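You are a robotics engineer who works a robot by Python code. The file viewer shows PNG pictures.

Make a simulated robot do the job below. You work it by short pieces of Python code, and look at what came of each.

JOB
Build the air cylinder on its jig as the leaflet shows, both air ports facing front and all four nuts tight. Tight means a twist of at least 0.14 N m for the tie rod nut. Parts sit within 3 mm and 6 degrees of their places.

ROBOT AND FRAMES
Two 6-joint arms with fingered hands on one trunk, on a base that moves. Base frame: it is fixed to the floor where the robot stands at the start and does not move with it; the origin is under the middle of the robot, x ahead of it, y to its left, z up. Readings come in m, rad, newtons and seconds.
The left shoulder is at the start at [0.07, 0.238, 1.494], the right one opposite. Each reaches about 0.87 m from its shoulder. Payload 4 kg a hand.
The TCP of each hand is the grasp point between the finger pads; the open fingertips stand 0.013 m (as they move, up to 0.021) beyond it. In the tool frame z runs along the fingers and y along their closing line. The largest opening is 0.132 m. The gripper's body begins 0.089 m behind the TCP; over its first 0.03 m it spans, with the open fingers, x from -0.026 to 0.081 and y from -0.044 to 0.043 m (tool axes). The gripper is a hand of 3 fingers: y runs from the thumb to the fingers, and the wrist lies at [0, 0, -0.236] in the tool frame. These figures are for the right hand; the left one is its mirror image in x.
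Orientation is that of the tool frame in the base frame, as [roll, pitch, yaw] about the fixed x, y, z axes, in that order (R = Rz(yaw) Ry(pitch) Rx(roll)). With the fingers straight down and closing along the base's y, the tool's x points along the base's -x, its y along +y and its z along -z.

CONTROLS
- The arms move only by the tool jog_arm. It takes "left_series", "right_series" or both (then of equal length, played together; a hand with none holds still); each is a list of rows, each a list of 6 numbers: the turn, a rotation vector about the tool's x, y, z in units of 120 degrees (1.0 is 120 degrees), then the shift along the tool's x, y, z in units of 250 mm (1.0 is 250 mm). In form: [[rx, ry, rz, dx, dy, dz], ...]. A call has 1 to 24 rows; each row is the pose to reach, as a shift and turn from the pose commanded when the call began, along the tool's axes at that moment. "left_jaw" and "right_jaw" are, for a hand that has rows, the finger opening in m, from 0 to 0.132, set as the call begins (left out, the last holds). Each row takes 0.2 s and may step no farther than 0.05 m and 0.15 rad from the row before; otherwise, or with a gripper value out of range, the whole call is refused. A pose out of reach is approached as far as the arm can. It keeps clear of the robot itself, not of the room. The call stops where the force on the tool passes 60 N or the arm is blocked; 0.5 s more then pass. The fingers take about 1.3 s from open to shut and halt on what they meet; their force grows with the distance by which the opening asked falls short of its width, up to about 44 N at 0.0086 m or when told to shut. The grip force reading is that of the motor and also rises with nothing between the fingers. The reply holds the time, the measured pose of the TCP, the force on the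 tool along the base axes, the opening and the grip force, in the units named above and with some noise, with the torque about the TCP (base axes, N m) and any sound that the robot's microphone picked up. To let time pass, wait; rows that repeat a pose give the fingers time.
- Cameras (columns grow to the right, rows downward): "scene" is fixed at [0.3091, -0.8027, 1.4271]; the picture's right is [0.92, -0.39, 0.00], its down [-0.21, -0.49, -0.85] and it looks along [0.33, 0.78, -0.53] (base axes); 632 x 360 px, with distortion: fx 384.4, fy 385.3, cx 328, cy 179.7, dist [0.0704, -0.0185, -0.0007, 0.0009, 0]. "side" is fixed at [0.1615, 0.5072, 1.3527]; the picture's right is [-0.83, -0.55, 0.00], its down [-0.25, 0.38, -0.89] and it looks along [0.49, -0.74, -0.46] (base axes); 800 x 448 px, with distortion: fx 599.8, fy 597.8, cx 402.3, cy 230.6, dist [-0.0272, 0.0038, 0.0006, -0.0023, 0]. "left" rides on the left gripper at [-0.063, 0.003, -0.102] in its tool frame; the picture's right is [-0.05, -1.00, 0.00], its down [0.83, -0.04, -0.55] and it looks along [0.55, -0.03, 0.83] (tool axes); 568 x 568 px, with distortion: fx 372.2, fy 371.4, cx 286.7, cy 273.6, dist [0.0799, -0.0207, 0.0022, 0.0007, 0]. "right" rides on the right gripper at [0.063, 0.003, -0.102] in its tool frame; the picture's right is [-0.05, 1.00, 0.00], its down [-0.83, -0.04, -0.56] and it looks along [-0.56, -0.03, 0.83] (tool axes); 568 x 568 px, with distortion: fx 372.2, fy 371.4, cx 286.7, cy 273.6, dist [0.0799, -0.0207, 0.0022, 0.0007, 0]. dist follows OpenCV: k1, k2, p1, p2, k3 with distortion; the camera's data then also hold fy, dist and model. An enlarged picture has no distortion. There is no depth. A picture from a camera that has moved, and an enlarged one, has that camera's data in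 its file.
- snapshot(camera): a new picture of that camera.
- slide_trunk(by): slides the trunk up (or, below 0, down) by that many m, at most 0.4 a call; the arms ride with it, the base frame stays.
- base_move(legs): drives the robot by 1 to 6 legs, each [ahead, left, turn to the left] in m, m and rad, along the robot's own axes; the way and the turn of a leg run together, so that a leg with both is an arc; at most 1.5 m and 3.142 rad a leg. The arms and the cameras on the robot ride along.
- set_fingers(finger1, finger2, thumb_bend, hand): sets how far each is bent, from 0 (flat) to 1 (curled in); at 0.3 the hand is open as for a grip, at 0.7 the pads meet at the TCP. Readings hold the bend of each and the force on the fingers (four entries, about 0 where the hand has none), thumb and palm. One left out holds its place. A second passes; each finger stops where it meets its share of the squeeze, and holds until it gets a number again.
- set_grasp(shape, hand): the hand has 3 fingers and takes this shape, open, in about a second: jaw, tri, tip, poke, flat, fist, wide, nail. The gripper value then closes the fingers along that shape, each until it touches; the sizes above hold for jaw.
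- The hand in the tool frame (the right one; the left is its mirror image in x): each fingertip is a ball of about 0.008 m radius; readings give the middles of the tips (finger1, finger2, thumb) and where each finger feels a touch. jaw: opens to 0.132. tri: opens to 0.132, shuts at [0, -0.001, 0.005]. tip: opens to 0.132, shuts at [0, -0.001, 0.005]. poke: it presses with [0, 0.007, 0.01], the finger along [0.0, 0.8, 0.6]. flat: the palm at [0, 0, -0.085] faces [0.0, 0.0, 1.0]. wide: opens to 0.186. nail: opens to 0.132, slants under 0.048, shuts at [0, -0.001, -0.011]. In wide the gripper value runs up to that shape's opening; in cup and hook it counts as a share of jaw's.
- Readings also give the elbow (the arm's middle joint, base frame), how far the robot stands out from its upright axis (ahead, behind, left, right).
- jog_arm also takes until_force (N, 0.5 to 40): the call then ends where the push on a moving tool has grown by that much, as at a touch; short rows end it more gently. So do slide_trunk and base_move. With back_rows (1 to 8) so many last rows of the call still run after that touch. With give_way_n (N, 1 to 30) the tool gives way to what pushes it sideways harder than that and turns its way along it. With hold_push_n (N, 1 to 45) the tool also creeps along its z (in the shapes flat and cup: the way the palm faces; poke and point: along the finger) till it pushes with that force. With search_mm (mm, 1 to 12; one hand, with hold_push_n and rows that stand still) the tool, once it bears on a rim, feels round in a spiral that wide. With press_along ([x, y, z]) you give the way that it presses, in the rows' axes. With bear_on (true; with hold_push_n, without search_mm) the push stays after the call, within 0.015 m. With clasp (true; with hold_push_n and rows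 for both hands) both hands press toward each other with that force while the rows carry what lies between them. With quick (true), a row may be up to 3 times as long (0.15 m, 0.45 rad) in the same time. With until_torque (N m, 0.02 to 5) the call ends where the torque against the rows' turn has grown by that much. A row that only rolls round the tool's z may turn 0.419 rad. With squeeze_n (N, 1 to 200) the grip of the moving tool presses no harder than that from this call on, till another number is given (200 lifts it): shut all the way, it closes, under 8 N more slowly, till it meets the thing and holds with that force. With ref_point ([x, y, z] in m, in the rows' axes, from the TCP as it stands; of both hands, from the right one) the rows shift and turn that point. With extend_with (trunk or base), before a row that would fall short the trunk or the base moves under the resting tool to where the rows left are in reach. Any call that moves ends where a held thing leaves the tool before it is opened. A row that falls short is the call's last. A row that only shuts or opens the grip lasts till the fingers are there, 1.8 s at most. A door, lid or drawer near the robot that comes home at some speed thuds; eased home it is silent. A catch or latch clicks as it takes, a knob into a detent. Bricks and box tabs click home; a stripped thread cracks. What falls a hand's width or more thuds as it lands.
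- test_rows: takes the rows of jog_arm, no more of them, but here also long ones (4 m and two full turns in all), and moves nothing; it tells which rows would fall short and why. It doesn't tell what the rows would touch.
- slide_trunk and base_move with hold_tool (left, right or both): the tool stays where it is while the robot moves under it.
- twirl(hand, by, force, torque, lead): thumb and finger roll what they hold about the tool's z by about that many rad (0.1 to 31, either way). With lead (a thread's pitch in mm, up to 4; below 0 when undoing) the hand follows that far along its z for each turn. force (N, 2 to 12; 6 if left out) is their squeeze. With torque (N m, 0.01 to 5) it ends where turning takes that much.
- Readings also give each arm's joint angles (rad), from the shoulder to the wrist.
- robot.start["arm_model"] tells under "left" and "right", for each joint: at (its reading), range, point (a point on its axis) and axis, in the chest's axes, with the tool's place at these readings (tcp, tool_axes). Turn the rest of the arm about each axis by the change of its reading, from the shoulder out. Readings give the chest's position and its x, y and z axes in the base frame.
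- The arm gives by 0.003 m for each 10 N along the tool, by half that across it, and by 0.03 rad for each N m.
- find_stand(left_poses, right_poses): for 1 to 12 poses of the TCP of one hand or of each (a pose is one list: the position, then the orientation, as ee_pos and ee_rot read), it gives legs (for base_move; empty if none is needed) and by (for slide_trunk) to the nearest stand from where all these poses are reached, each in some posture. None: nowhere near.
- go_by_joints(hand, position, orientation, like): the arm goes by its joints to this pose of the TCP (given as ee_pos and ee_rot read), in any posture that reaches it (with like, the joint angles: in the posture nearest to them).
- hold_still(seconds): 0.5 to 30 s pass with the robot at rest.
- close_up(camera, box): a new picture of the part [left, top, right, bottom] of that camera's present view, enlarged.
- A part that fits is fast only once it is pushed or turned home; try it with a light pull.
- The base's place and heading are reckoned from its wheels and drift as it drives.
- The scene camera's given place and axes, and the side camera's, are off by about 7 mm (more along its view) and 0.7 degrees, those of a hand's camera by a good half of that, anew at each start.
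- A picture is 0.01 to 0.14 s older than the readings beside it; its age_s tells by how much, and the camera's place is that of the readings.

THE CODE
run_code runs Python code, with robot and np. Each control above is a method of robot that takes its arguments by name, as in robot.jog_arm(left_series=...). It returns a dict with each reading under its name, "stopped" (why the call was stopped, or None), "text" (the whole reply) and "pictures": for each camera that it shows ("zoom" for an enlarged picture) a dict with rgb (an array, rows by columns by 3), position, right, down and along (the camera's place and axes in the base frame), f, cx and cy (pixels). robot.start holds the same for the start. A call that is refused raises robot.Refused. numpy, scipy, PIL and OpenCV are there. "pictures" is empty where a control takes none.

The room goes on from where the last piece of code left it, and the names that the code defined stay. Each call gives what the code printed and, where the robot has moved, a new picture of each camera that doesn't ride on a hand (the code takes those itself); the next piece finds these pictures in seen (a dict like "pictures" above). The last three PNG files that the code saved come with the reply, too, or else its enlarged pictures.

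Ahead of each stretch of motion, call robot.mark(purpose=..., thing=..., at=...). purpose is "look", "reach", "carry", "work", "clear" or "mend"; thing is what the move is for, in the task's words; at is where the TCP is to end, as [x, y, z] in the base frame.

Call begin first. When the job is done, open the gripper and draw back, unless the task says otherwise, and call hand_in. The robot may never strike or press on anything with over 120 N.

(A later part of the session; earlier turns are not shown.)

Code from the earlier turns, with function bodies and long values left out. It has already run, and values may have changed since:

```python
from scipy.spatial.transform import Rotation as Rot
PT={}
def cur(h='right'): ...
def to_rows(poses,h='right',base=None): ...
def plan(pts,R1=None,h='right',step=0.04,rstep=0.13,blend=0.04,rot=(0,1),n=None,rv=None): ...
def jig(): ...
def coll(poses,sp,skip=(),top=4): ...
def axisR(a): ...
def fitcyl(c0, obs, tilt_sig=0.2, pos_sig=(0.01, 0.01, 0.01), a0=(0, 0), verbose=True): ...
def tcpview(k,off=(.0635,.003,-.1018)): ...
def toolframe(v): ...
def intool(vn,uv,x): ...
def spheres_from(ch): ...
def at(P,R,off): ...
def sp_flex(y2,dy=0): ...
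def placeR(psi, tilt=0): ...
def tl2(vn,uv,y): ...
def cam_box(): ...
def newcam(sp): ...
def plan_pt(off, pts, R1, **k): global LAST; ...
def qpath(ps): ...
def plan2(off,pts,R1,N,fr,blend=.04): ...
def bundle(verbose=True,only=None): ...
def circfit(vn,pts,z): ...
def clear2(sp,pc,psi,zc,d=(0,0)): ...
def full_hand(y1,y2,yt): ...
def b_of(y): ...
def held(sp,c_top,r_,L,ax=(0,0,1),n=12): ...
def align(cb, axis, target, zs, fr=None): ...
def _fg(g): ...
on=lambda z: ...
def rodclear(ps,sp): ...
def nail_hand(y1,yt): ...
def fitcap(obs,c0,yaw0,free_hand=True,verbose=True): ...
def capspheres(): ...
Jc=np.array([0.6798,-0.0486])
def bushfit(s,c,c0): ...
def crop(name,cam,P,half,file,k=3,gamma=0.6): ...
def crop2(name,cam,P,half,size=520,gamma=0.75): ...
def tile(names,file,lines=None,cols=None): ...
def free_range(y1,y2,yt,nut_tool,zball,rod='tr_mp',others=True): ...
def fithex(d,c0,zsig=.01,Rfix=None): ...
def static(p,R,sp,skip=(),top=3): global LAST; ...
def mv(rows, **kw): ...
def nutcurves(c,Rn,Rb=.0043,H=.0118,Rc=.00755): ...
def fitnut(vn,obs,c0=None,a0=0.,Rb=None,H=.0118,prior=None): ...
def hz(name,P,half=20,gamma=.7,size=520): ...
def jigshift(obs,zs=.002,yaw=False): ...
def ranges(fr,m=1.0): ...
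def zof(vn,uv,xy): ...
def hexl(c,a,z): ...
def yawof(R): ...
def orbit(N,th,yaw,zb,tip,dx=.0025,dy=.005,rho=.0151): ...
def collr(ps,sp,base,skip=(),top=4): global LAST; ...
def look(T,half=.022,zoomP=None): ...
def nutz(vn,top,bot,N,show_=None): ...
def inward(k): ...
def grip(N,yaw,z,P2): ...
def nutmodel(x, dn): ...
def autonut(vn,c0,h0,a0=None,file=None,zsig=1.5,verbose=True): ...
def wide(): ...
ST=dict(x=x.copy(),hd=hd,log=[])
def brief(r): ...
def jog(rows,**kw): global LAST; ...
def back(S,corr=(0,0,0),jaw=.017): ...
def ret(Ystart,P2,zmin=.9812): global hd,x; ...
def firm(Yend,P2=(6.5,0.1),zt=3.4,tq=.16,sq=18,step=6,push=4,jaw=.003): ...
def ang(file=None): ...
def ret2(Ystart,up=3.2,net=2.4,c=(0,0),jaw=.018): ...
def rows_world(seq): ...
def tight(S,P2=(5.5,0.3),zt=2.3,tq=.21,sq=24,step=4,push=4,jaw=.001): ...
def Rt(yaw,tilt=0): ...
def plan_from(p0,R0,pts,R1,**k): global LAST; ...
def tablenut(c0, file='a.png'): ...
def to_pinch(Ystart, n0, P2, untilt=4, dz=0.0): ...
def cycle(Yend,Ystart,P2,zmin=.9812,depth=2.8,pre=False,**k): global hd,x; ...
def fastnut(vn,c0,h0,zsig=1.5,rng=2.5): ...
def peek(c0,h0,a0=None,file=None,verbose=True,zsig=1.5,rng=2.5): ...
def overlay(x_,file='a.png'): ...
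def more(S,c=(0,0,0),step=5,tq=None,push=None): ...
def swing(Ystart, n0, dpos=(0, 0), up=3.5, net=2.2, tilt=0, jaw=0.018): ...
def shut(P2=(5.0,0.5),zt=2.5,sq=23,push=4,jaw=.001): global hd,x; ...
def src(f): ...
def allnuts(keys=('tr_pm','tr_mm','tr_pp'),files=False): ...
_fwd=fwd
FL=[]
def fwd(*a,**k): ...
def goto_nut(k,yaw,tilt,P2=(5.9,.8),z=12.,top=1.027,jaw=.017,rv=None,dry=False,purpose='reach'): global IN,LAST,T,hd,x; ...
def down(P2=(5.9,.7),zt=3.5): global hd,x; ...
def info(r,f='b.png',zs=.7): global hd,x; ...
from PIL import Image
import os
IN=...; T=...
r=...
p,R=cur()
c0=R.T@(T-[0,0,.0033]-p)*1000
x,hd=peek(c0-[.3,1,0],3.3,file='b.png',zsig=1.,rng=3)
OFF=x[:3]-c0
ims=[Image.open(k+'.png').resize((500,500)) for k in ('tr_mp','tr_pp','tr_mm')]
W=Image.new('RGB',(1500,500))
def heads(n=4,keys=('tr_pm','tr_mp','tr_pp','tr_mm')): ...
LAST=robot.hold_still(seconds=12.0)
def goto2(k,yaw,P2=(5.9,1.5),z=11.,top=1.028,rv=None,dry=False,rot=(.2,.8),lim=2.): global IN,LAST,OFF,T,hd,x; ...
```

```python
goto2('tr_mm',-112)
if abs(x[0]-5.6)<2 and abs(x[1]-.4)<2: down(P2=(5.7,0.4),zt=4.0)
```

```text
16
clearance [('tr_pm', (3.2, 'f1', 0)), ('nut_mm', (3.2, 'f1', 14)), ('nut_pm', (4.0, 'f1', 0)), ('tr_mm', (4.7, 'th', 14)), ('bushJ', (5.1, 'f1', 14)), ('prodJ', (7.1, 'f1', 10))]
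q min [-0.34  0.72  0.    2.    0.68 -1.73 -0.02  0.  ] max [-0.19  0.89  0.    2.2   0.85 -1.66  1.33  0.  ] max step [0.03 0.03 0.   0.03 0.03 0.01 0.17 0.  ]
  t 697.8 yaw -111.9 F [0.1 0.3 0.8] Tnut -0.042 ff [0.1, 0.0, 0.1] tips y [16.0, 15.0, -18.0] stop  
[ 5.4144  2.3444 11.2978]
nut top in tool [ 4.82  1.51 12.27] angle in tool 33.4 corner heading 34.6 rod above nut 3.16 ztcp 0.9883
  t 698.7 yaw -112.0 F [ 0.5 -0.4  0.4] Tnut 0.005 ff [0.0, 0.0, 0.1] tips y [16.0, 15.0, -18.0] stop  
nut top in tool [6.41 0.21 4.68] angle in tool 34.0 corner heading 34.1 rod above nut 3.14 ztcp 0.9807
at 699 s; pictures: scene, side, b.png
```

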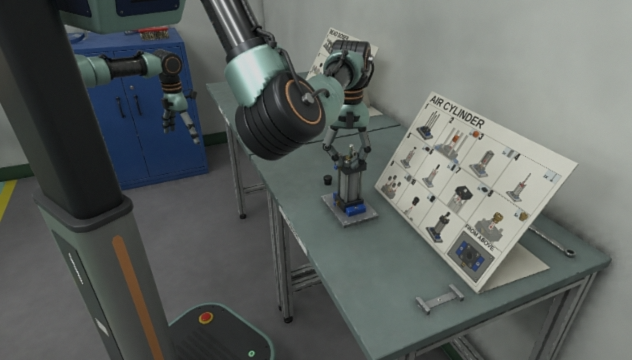

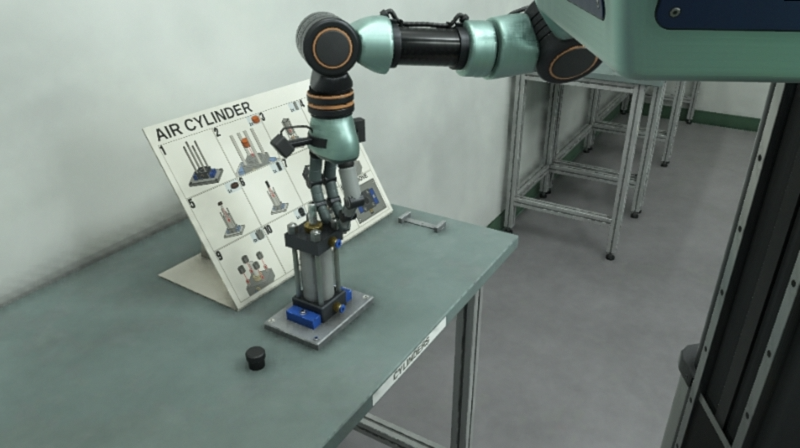

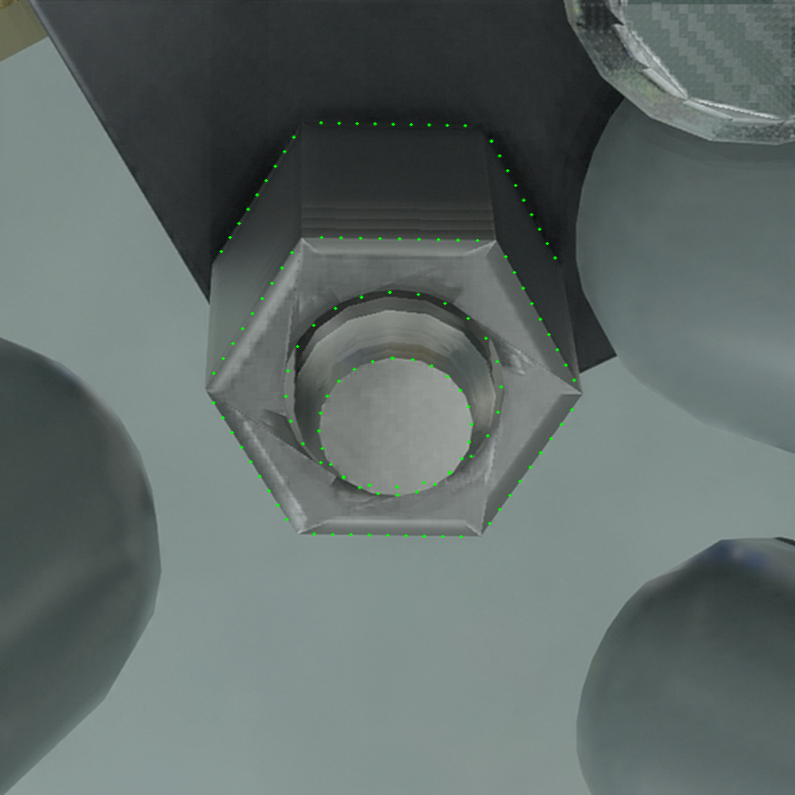

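```python
p,R=cur(); print(p,(R.T@(T-[0,0,.0033]-p)*1000).round(1))
robot.mark(purpose='work',thing='tie rod nut',at=[float(v) for v in cur()[0]])
shut(P2=(5.8,0.4),zt=2.7,sq=22,push=4)
print(LAST['right_fingertips'],cur()[1].T@np.array(LAST['right_force']))
```

```text
[ 0.6568 -0.0765  0.9791] [7.1 0.7 3.1]
  t 700.4 yaw -111.7 F [-2.7  8.4  9.3] Tnut 0.015 ff [15.8, 0.1, 33.9] tips y [7.9, -9.1, 0.2] stop  pop
   touch [[0.0082, 0.0069, 0.0147], None, [0.0015, 0.0, 0.0073]] 21.7
nut top in tool [4.84 0.51 1.88] angle in tool 50.2 corner heading 18.0 rod above nut 2.69 ztcp 0.9784
[[0.0123, 0.0079, 0.006], [-0.0122, -0.0091, -0.0005], [0.0007, 0.0002, -0.0016]] [ 6.8339 -5.6575 -9.2537]
at 700 s; pictures: scene, side, b.png
```

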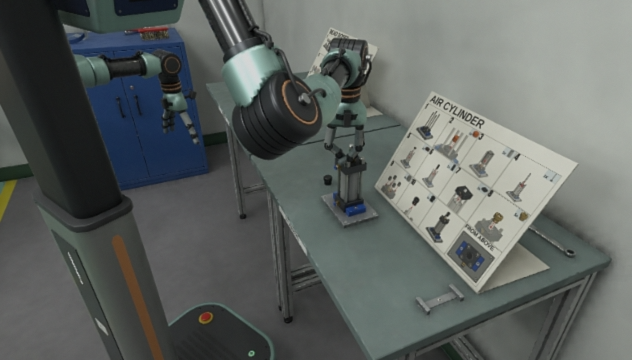

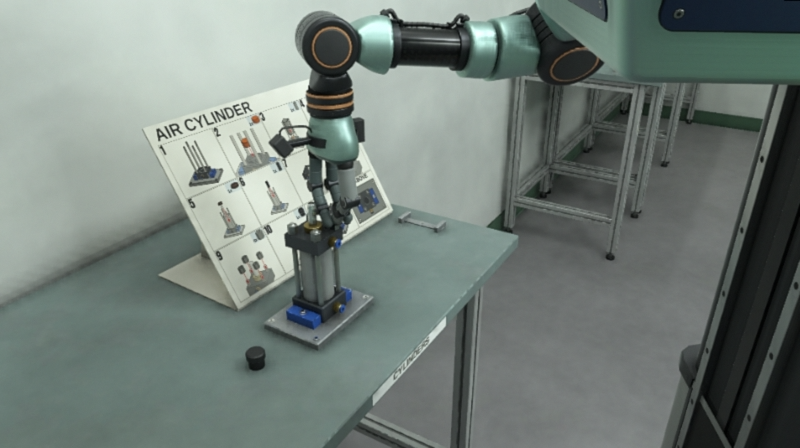

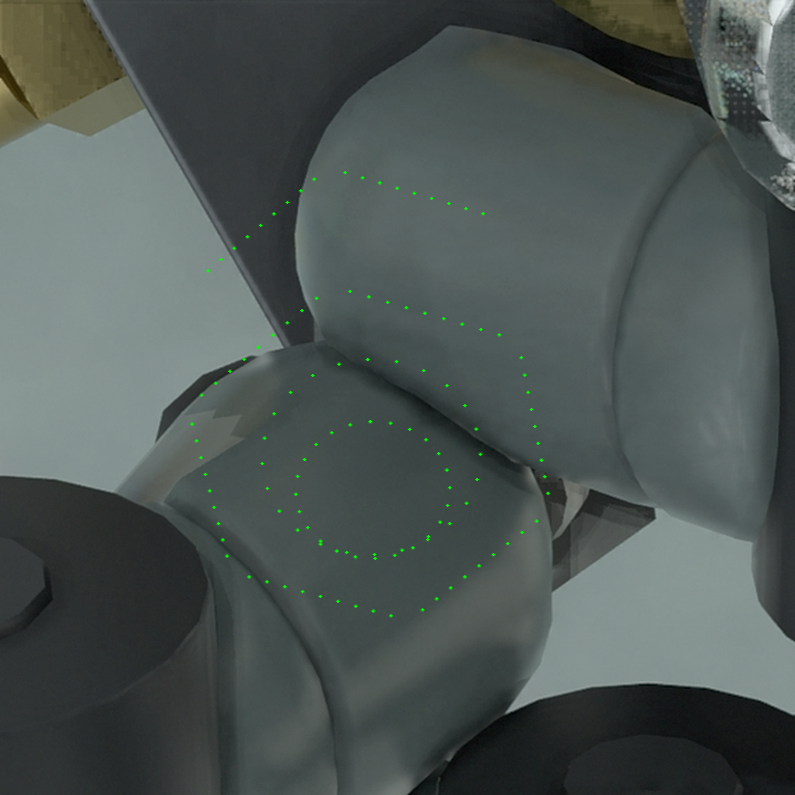

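```python
r=robot.snapshot(camera='right'); Image.fromarray(r['pictures']['right']['rgb']).resize((1136,1136),Image.LANCZOS).save('r.png')
r=robot.close_up(camera='side',box=[265,190,385,270]); Image.fromarray(r['pictures']['zoom']['rgb']).save('s.png')
r=robot.close_up(camera='scene',box=[310,130,390,190]); Image.fromarray(r['pictures']['zoom']['rgb']).save('c.png')
```

```text
at 700 s; pictures: r.png, s.png, c.png
```

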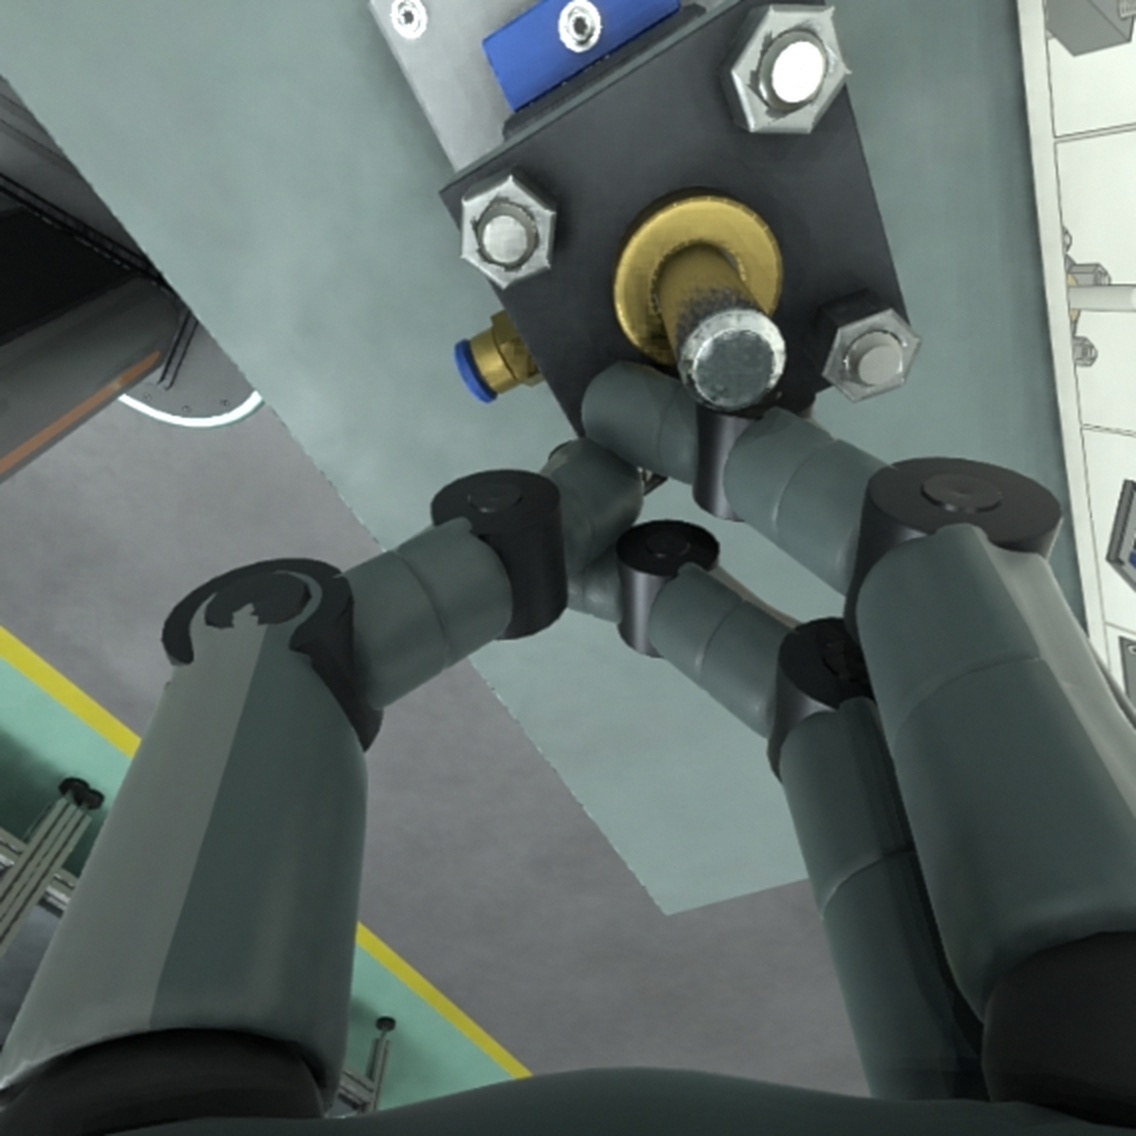

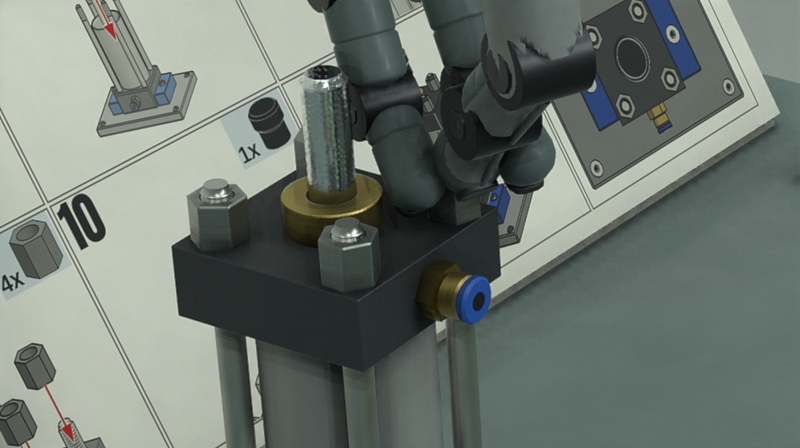

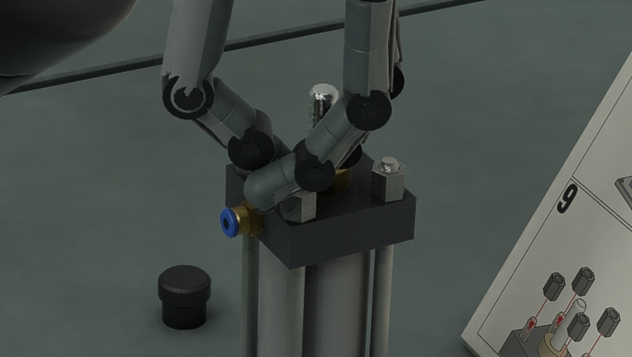

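```python
p,R=cur()
robot.mark(purpose='mend',thing='tie rod nut',at=[float(p[0]),float(p[1]),float(p[2]+.012)])
r=jog([(0,0,0,0.3,-.3,-3),(0,0,0,0.3,-.3,-7),(0,0,0,0.3,-.3,-11)],squeeze_n=6)
brief(r); print(r.get('right_touch'),r['right_ee_pos'])
r=robot.close_up(camera='side',box=[265,190,385,270]); Image.fromarray(r['pictures']['zoom']['rgb']).save('s.png')
r=robot.close_up(camera='scene',box=[310,130,390,190]); Image.fromarray(r['pictures']['zoom']['rgb']).save('c.png')
```

```text
t 701.5 yaw -111.9 F [ 2.9  8.3 -2.4] Tnut 0.024 ff [8.8, 0.1, 0.0] tips y [6.0, -6.2, -1.4] stop  
[[0.0077, 0.005, 0.0126], None, None] [0.6579, -0.0717, 0.9897]
at 702 s; pictures: scene, side, s.png, c.png
```

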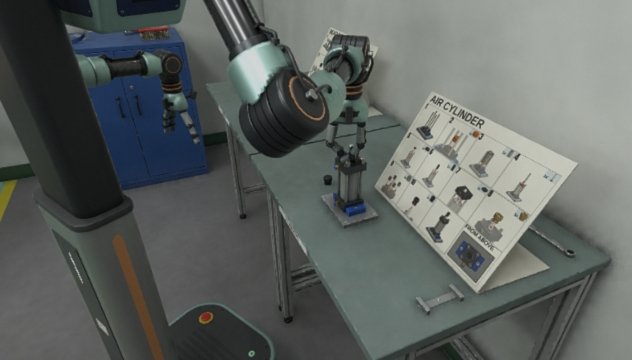

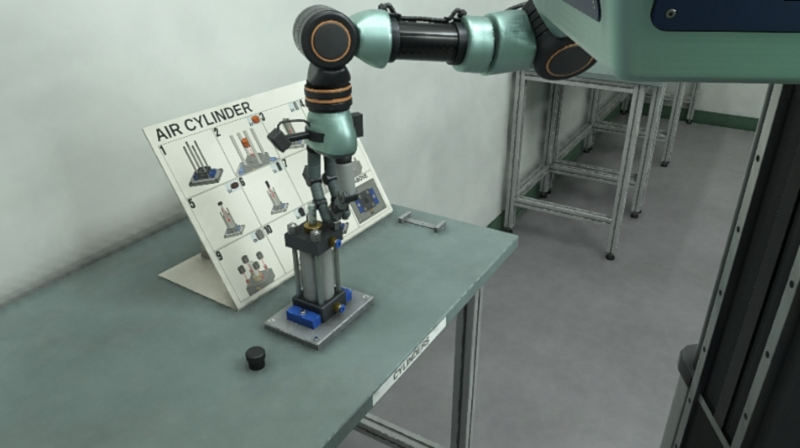

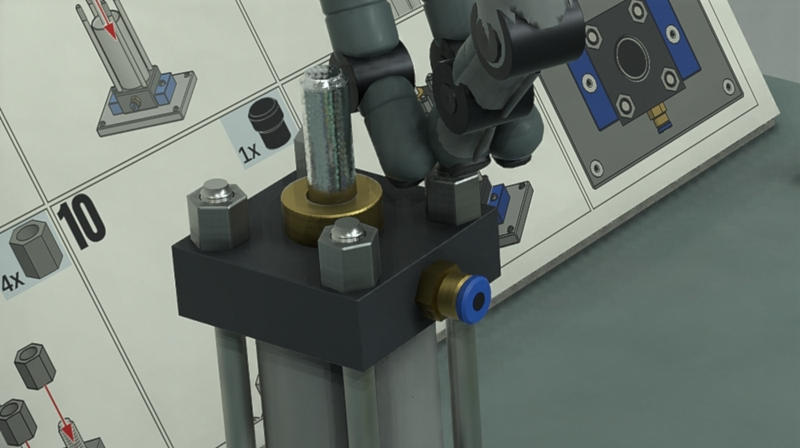

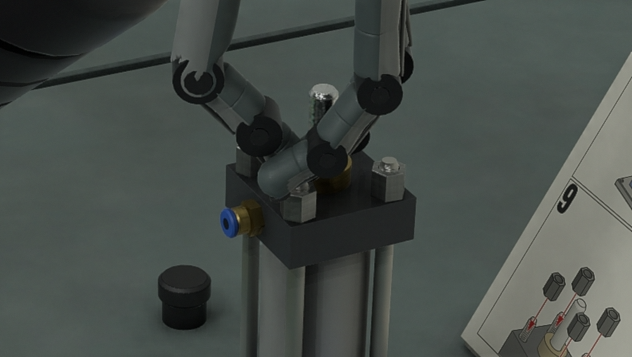

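```python
r=jog([(0,0,0,1.5,0,-3),(0,0,0,1.5,0,-4),(0,0,0,1.5,0,-4)],jaw=.017,squeeze_n=14)
brief(r); print(r.get('right_touch'),r['right_ee_pos'])
p,R=cur(); c0=R.T@(T-[0,0,.0033]-p)*1000; print(c0); x,hd=peek(c0-[.6,.8,0],3.3,file='b.png',zsig=1.,rng=3); OFF=x[:3]-c0
print(OFF, allnuts(('tr_mp','tr_pp','tr_pm')))
r=robot.snapshot(camera='right'); Image.fromarray(r['pictures']['right']['rgb']).resize((1136,1136),Image.LANCZOS).save('r.png')
r=robot.close_up(camera='side',box=[265,190,385,270]); Image.fromarray(r['pictures']['zoom']['rgb']).save('s.png')
```

```text
t 702.6 yaw -111.9 F [ 0.6 -0.4 -0.2] Tnut -0.026 ff [0.1, 0.1, 0.1] tips y [16.7, 16.7, -16.3] stop  
None [0.6567, -0.0736, 0.9937]
[ 4.5895  2.0109 17.6819]
nut top in tool [ 4.04  1.71 17.91] angle in tool 51.6 corner heading 16.3 rod above nut 3.22 ztcp 0.9939
[-0.5536 -0.2964  0.225 ] [('tr_mp', np.float64(58.4), np.float64(3.46), [-0.2, 0.0, 1.1]), ('tr_pp', np.float64(33.5), np.float64(3.22), [0.1, 0.1, 0.2]), ('tr_pm', np.float64(57.0), np.float64(3.28), [0.4, -0.1, -0.4])]
at 703 s; pictures: scene, side, b.png, r.png, s.png
```

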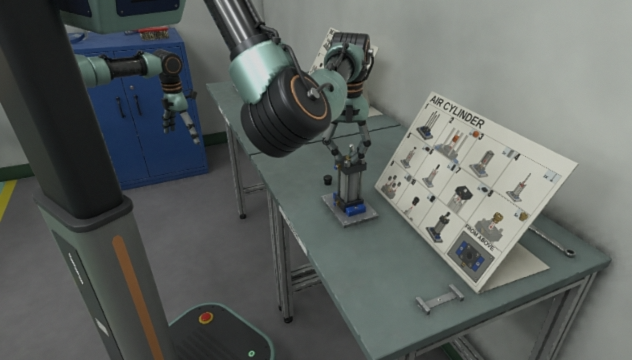

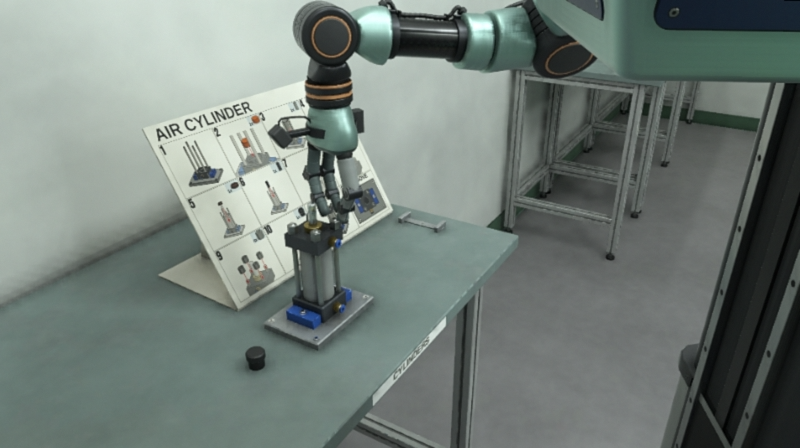

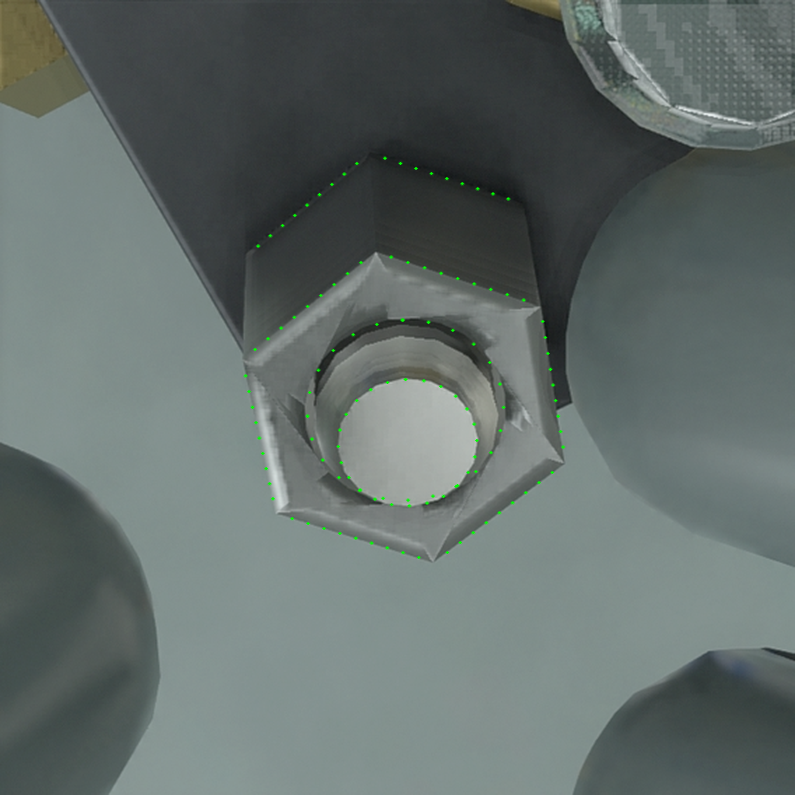

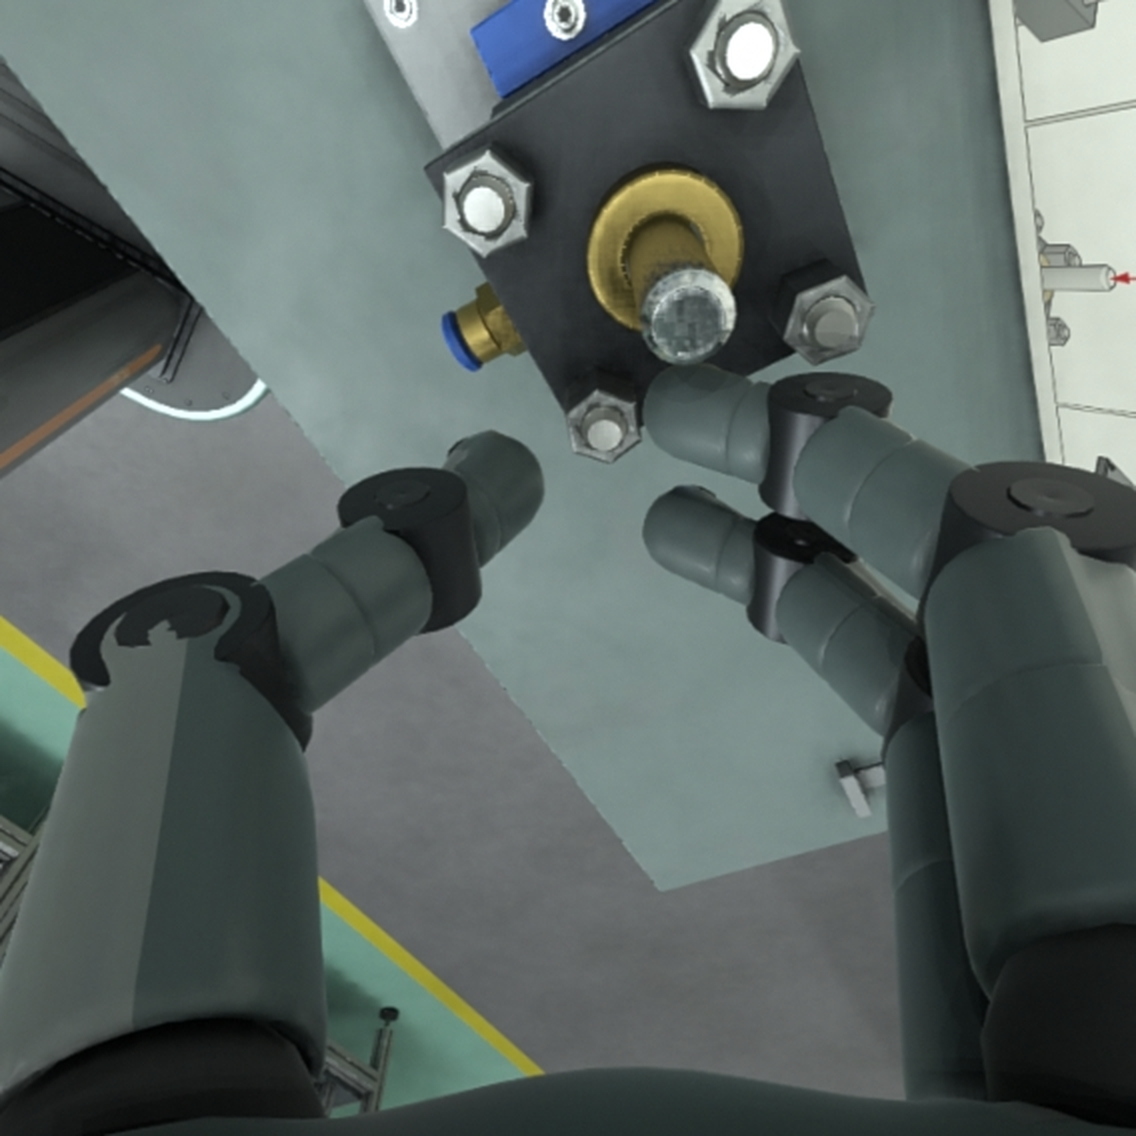

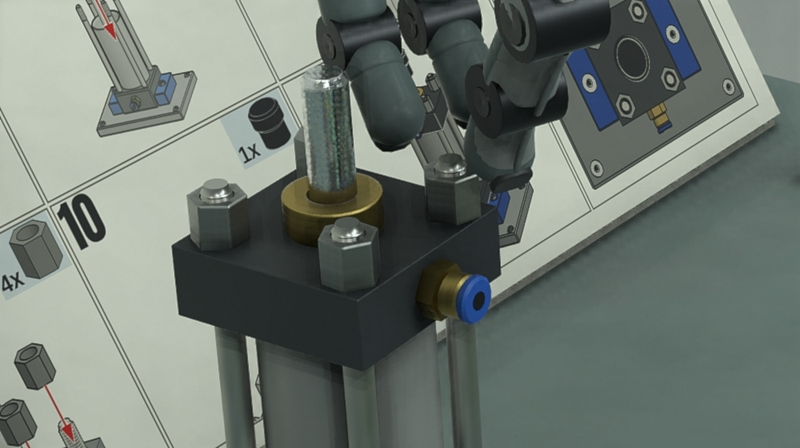

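```python
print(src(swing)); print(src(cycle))
for yaw in (-130,-175,-192):
    R1=Rt(yaw,0); p1=at(T-[0,0,.0033-.0035],R1,np.r_[5.9,.8,0]/1000)
    print(yaw); static(p1,R1,full_hand(17.5,17,-17.5),skip=('nut_mm','tr_mm'),top=4); static(p1,R1,full_hand(11,-8,-4),skip=('nut_mm','tr_mm'),top=4)
```

```text
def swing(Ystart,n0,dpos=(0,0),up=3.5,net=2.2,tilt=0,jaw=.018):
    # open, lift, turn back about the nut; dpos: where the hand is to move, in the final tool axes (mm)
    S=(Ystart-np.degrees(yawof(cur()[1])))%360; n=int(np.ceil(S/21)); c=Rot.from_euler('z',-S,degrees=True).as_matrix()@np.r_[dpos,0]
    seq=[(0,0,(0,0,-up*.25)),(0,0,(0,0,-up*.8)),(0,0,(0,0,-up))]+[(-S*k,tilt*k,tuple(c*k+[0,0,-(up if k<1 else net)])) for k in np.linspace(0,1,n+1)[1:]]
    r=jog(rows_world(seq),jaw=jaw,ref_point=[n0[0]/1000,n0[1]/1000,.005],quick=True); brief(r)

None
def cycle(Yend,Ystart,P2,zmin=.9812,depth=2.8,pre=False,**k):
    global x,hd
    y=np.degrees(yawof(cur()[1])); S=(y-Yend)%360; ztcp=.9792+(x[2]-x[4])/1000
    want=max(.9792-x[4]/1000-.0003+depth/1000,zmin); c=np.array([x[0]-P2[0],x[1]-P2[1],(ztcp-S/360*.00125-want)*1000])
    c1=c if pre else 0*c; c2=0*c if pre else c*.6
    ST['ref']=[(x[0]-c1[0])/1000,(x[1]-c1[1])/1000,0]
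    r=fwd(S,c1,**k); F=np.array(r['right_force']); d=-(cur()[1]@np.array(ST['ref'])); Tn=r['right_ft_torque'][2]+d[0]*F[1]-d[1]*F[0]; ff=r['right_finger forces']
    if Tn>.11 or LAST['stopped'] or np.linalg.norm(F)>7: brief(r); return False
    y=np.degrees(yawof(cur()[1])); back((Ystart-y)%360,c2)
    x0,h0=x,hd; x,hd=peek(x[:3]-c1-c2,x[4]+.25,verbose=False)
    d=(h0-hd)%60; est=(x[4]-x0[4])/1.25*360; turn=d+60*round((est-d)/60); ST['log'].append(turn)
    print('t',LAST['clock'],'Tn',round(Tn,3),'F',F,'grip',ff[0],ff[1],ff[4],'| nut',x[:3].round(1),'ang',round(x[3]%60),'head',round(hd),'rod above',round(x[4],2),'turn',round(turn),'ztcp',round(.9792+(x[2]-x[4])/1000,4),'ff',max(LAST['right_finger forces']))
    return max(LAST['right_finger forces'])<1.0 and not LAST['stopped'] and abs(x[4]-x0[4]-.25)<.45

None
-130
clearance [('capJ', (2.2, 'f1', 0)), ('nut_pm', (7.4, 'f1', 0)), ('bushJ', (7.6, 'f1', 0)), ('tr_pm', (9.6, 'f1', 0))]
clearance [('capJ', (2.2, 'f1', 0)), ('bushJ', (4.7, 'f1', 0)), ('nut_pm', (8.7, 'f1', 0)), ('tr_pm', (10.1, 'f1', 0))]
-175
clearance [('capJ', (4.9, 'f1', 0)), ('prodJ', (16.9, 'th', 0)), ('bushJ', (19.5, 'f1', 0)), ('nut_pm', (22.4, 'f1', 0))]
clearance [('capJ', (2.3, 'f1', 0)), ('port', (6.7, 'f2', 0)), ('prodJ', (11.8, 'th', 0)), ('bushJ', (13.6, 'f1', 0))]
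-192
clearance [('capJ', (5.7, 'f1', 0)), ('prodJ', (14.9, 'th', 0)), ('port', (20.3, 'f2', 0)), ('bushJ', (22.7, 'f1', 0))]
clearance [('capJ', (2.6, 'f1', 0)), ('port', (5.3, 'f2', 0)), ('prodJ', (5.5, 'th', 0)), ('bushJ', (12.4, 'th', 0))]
at 703 s; pictures: none, as the robot has not moved
```

```python
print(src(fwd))
robot.mark(purpose='mend',thing='tie rod nut',at=[float(T[0]),float(T[1]),0.98])
S=17.5; P2=np.array([5.9,.7]); c=-(Rot.from_euler('z',S,degrees=True).as_matrix()@np.r_[P2-x[:2],0])
r=jog(rows_world([(S*k,0,tuple(c*k+[0,0,dz])) for k,dz in ((.35,1),(.7,3),(1,6),(1,9))]),ref_point=[x[0]/1000,x[1]/1000,.005],until_force=4); brief(r)
x,hd=peek([5.9,.7,x[2]-9],3.3,file='b.png',zsig=.6,rng=2.5)
p,R=cur(); print((R.T@(T-[0,0,.0033]-p)*1000).round(1))
```

```text
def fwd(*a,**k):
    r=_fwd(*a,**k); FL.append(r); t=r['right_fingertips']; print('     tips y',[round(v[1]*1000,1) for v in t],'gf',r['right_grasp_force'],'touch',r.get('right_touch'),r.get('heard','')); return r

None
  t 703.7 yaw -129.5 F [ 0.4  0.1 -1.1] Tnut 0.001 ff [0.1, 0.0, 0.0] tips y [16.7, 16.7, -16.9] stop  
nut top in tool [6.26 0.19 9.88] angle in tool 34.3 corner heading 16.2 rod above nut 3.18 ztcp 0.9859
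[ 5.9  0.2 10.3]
at 704 s; pictures: scene, side, b.png
```

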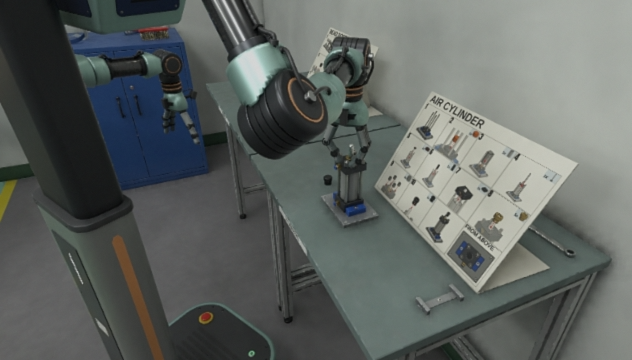

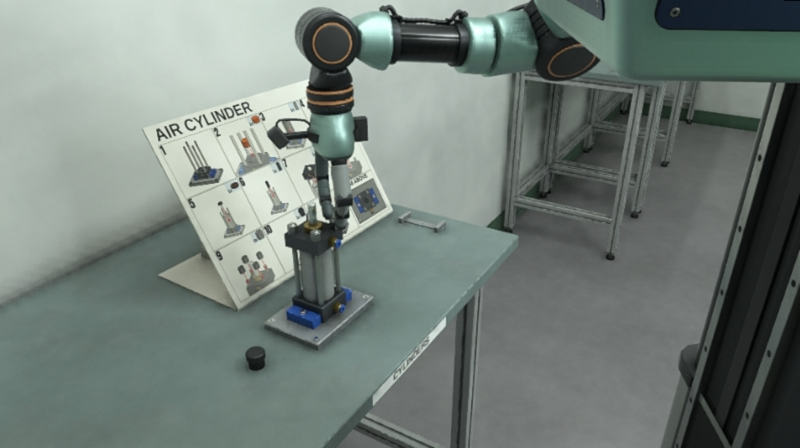

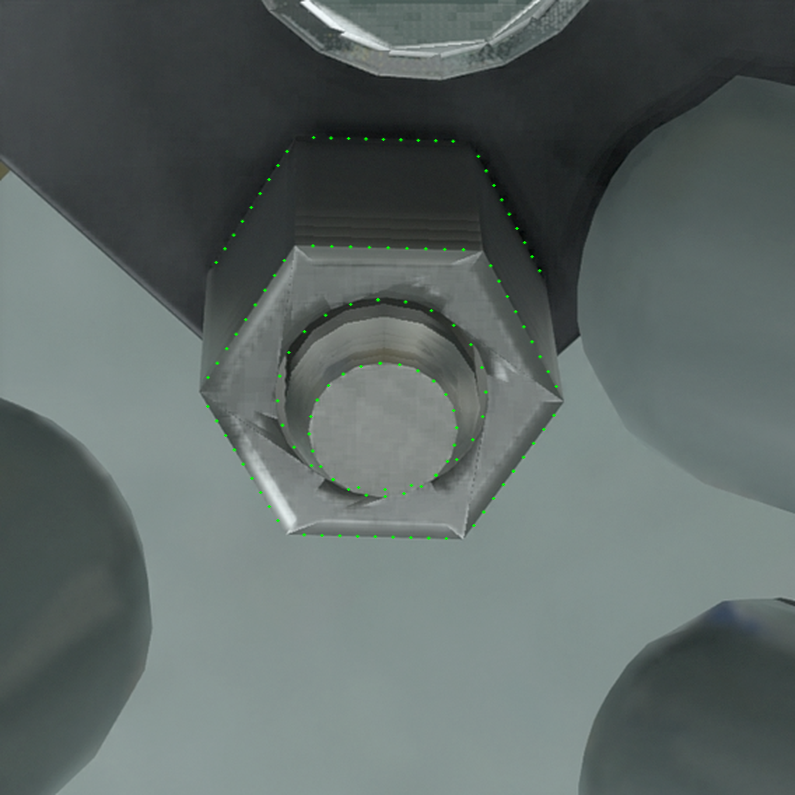

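```python
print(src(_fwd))
down(P2=(6.0,0.6),zt=3.9)
ST['ref']=[x[0]/1000,x[1]/1000,.005]
r=jog(rows_world([(0,0,(0,0,0))]*3+[(a,0,(0,0,0)) for a in (7,15)]),jaw=.005,squeeze_n=12,ref_point=ST['ref'],until_torque=.08)
info(r)
```

```text
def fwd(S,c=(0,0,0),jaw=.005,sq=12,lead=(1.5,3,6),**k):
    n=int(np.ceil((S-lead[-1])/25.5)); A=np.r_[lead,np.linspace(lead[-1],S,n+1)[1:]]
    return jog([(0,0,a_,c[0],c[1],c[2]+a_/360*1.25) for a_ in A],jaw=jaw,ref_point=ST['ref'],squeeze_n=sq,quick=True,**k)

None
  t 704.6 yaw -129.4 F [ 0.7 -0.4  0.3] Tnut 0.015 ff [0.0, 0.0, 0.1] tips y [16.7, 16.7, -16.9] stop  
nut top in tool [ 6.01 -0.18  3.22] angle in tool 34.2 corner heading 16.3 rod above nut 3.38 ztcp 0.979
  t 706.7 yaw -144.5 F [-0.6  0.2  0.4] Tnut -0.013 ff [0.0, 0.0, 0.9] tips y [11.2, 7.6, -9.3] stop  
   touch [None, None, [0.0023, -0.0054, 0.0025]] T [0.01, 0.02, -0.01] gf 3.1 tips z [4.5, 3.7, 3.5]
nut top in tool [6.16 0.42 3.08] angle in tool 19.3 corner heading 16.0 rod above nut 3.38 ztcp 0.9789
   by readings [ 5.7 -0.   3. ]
at 707 s; pictures: scene, side, b.png
```

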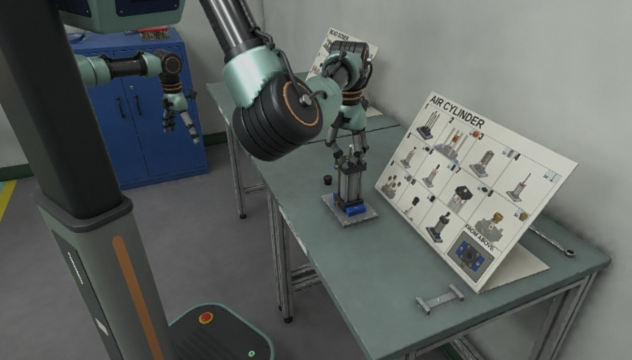

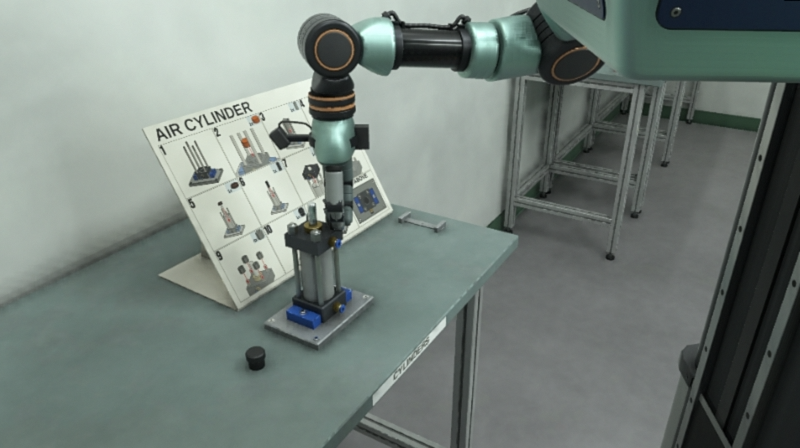

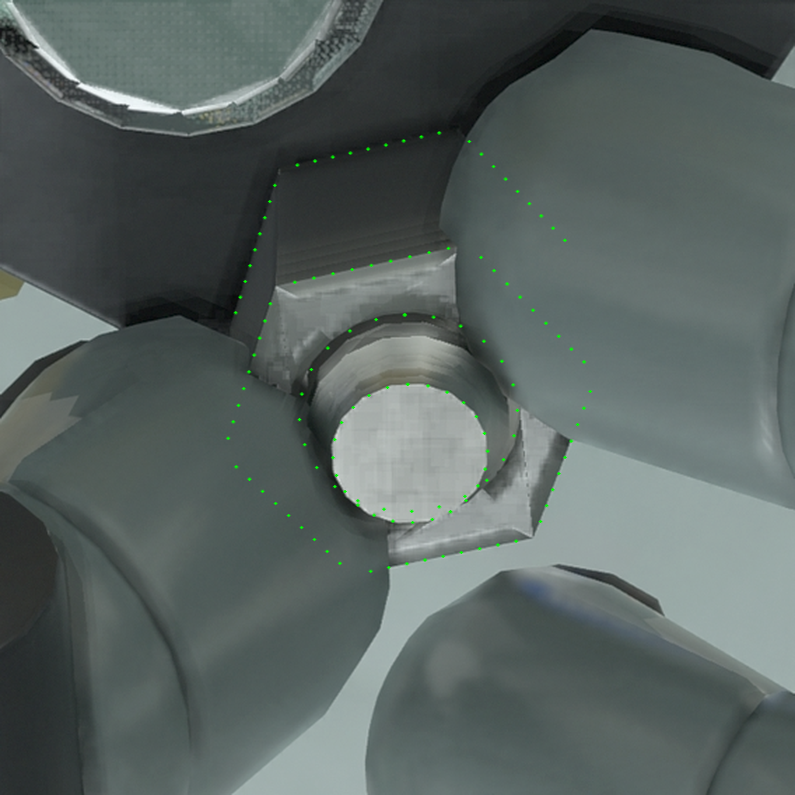

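```python
for r in FL[-14:]:
    t=r['right_fingertips']; print(r['clock'],[round(v[1]*1000,1) for v in t],[round(v[2]*1000,1) for v in t],'gf',r['right_grasp_force'],'op',r['right_opening'],[r['right_finger forces'][i] for i in(0,1,4)],r.get('right_touch'),r['right_ee_pos'][2],r.get('heard',''))
LAST=robot.hold_still(seconds=0.5); info(LAST); print(LAST['right_opening'],LAST['right_bend'])
```

```text
579.2 [7.1, 11.8, -11.7] [3.7, 5.1, 3.5] gf 6.1 op 0.0076 [0.0, 3.1, 3.9] [None, [-0.009, 0.006, 0.0046], [-0.0027, -0.0045, 0.003]] 0.9831 
582.4 [7.9, 11.9, -11.9] [3.3, 4.9, 2.6] gf 5.7 op 0.0098 [0.0, 3.1, 3.1] [None, [-0.0093, 0.0071, 0.0048], [-0.0026, -0.0047, 0.0031]] 0.9821 
585.6 [3.7, 12.1, -9.8] [2.5, 5.6, 2.3] gf 7.1 op 0.0052 [0.1, 5.9, 7.0] [None, [-0.009, 0.007, 0.0055], [-0.0025, -0.0044, 0.0028]] 0.981 
588.8 [4.6, 11.9, -11.0] [2.7, 5.4, 2.9] gf 10.8 op 0.0076 [0.0, 6.0, 6.9] [None, [-0.0096, 0.0069, 0.0057], [-0.0026, -0.004, 0.0026]] 0.9805 
592.0 [7.3, 12.0, -11.0] [2.8, 5.6, 3.8] gf 7.8 op 0.0078 [0.1, 3.6, 4.5] [None, [-0.0081, 0.0067, 0.0052], [-0.003, -0.0052, 0.0044]] 0.9817 
595.3 [3.8, 12.4, -10.3] [2.4, 5.2, 3.2] gf 11.7 op 0.0079 [0.0, 5.9, 6.9] [None, [-0.0092, 0.0071, 0.0051], [-0.0033, -0.0039, 0.0029]] 0.9824 
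598.5 [5.6, 13.1, -9.9] [1.5, 4.8, 2.8] gf 12.0 op 0.0085 [0.0, 4.6, 8.6] [None, [-0.0087, 0.0064, 0.0051], [-0.0018, -0.0043, 0.003]] 0.9819 
602.3 [3.8, 12.4, -11.4] [3.2, 4.4, 4.4] gf 6.4 op 0.0061 [0.1, 4.7, 6.4] [None, [-0.0087, 0.0066, 0.0048], [-0.0034, -0.0051, 0.0046]] 0.9805 
605.5 [5.4, 11.4, -10.0] [2.4, 4.9, 3.4] gf 12.5 op 0.0082 [0.0, 5.4, 6.6] [None, [-0.0092, 0.0072, 0.0051], [-0.0029, -0.0037, 0.0026]] 0.9807 
608.9 [6.7, 13.3, -11.4] [2.8, 4.7, 3.1] gf 5.1 op 0.0075 [0.1, 4.1, 3.1] [None, [-0.0085, 0.0071, 0.0045], [-0.0028, -0.0045, 0.0041]] 0.9812 
612.1 [3.5, 11.7, -11.7] [0.8, 4.9, 3.9] gf 12.5 op 0.0074 [0.1, 6.0, 8.4] [None, [-0.0088, 0.0071, 0.005], [-0.003, -0.0047, 0.0042]] 0.9827 
615.3 [4.1, 12.6, -9.8] [2.9, 5.3, 3.4] gf 11.4 op 0.0077 [0.0, 5.8, 8.0] [None, [-0.009, 0.0072, 0.005], [-0.0028, -0.0049, 0.0045]] 0.9822 
618.6 [1.8, 12.3, -10.5] [1.5, 5.3, 3.1] gf 9.5 op 0.0064 [0.0, 5.6, 8.2] [None, [-0.0091, 0.0069, 0.0052], [-0.0024, -0.0035, 0.0044]] 0.9819 
621.9 [7.2, 12.1, -11.1] [2.8, 4.9, 3.2] gf 6.0 op 0.0094 [0.1, 2.9, 3.5] [None, [-0.0104, 0.0074, 0.0057], [-0.002, -0.0057, 0.0046]] 0.9813 
  t 707.2 yaw -144.5 F [-0.4  0.3 -0.2] Tnut -0.003 ff [0.1, 0.1, 0.6] tips y [11.2, 7.6, -9.3] stop  
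   touch [None, None, [0.0012, -0.0053, 0.0037]] T [-0.02, 0.0, 0.0] gf 2.8 tips z [4.5, 3.7, 3.5]
nut top in tool [5.73 0.02 3.15] angle in tool 31.5 corner heading 4.0 rod above nut 3.34 ztcp 0.979
   by readings [ 5.6 -0.1  3. ]
0.0051 [0.69, 0.7, 0.69]
at 707 s; pictures: scene, side, b.png
```

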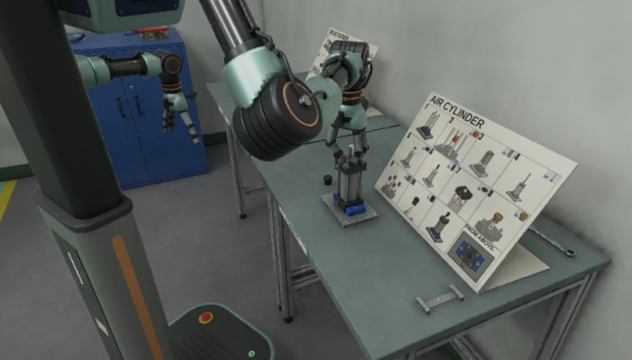

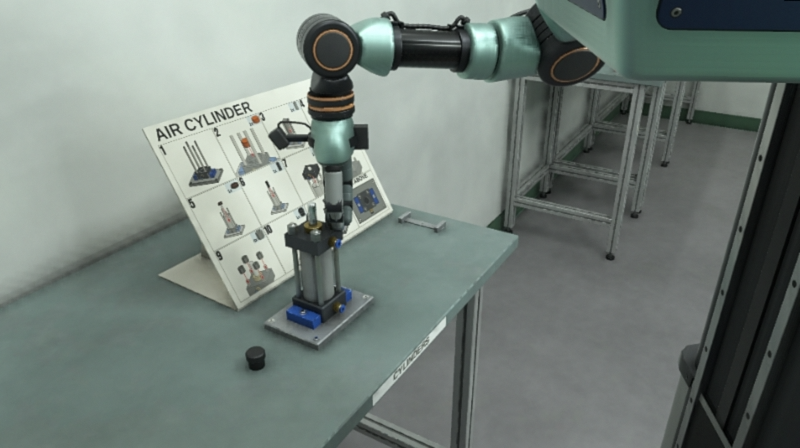

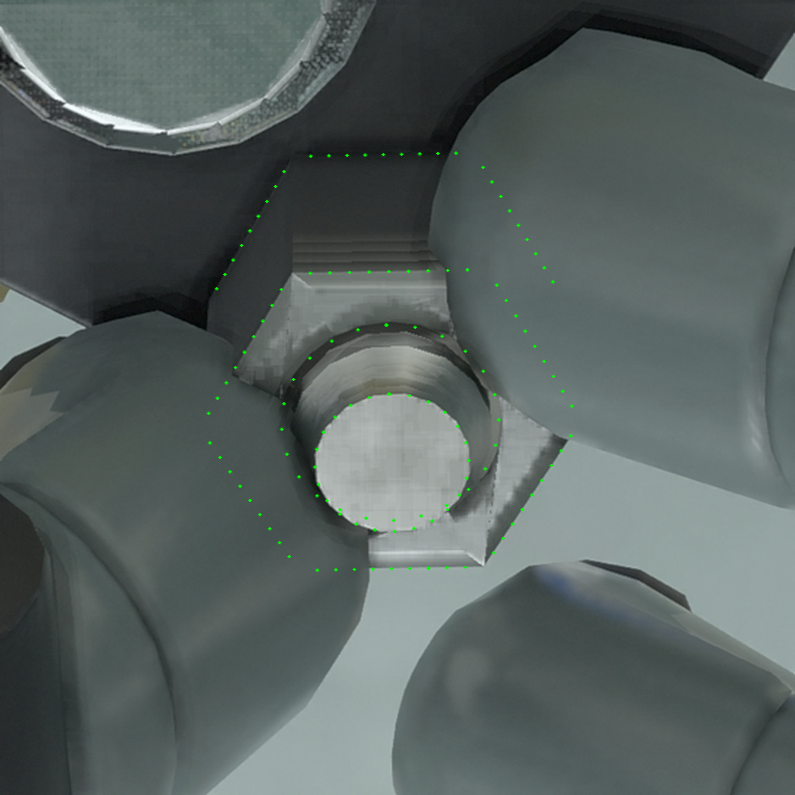

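```python
ST['ref']=[.0058,.0002,.005]
r=jog(rows_world([(a,0,(0,0,0)) for a in (5,13,22,30,30)]),ref_point=ST['ref'],until_torque=.08)
info(r)
```

```text
t 708.5 yaw -162.5 F [-0.8  1.   0.1] Tnut 0.013 ff [0.8, 0.0, 1.0] tips y [11.2, 7.8, -9.3] stop stopped in row 4 (right hand): the torque grew by the amount asked; th 
   touch [[0.0094, 0.0079, 0.0084], None, [0.0028, -0.0039, 0.0035]] T [-0.02, 0.01, 0.02] gf 2.4 tips z [4.5, 5.4, 3.5]
nut top in tool [6.15 0.75 4.87] angle in tool 26.2 corner heading 51.2 rod above nut 3.78 ztcp 0.9803
   by readings [5.6 0.8 3.2]
at 708 s; pictures: scene, side, b.png
```

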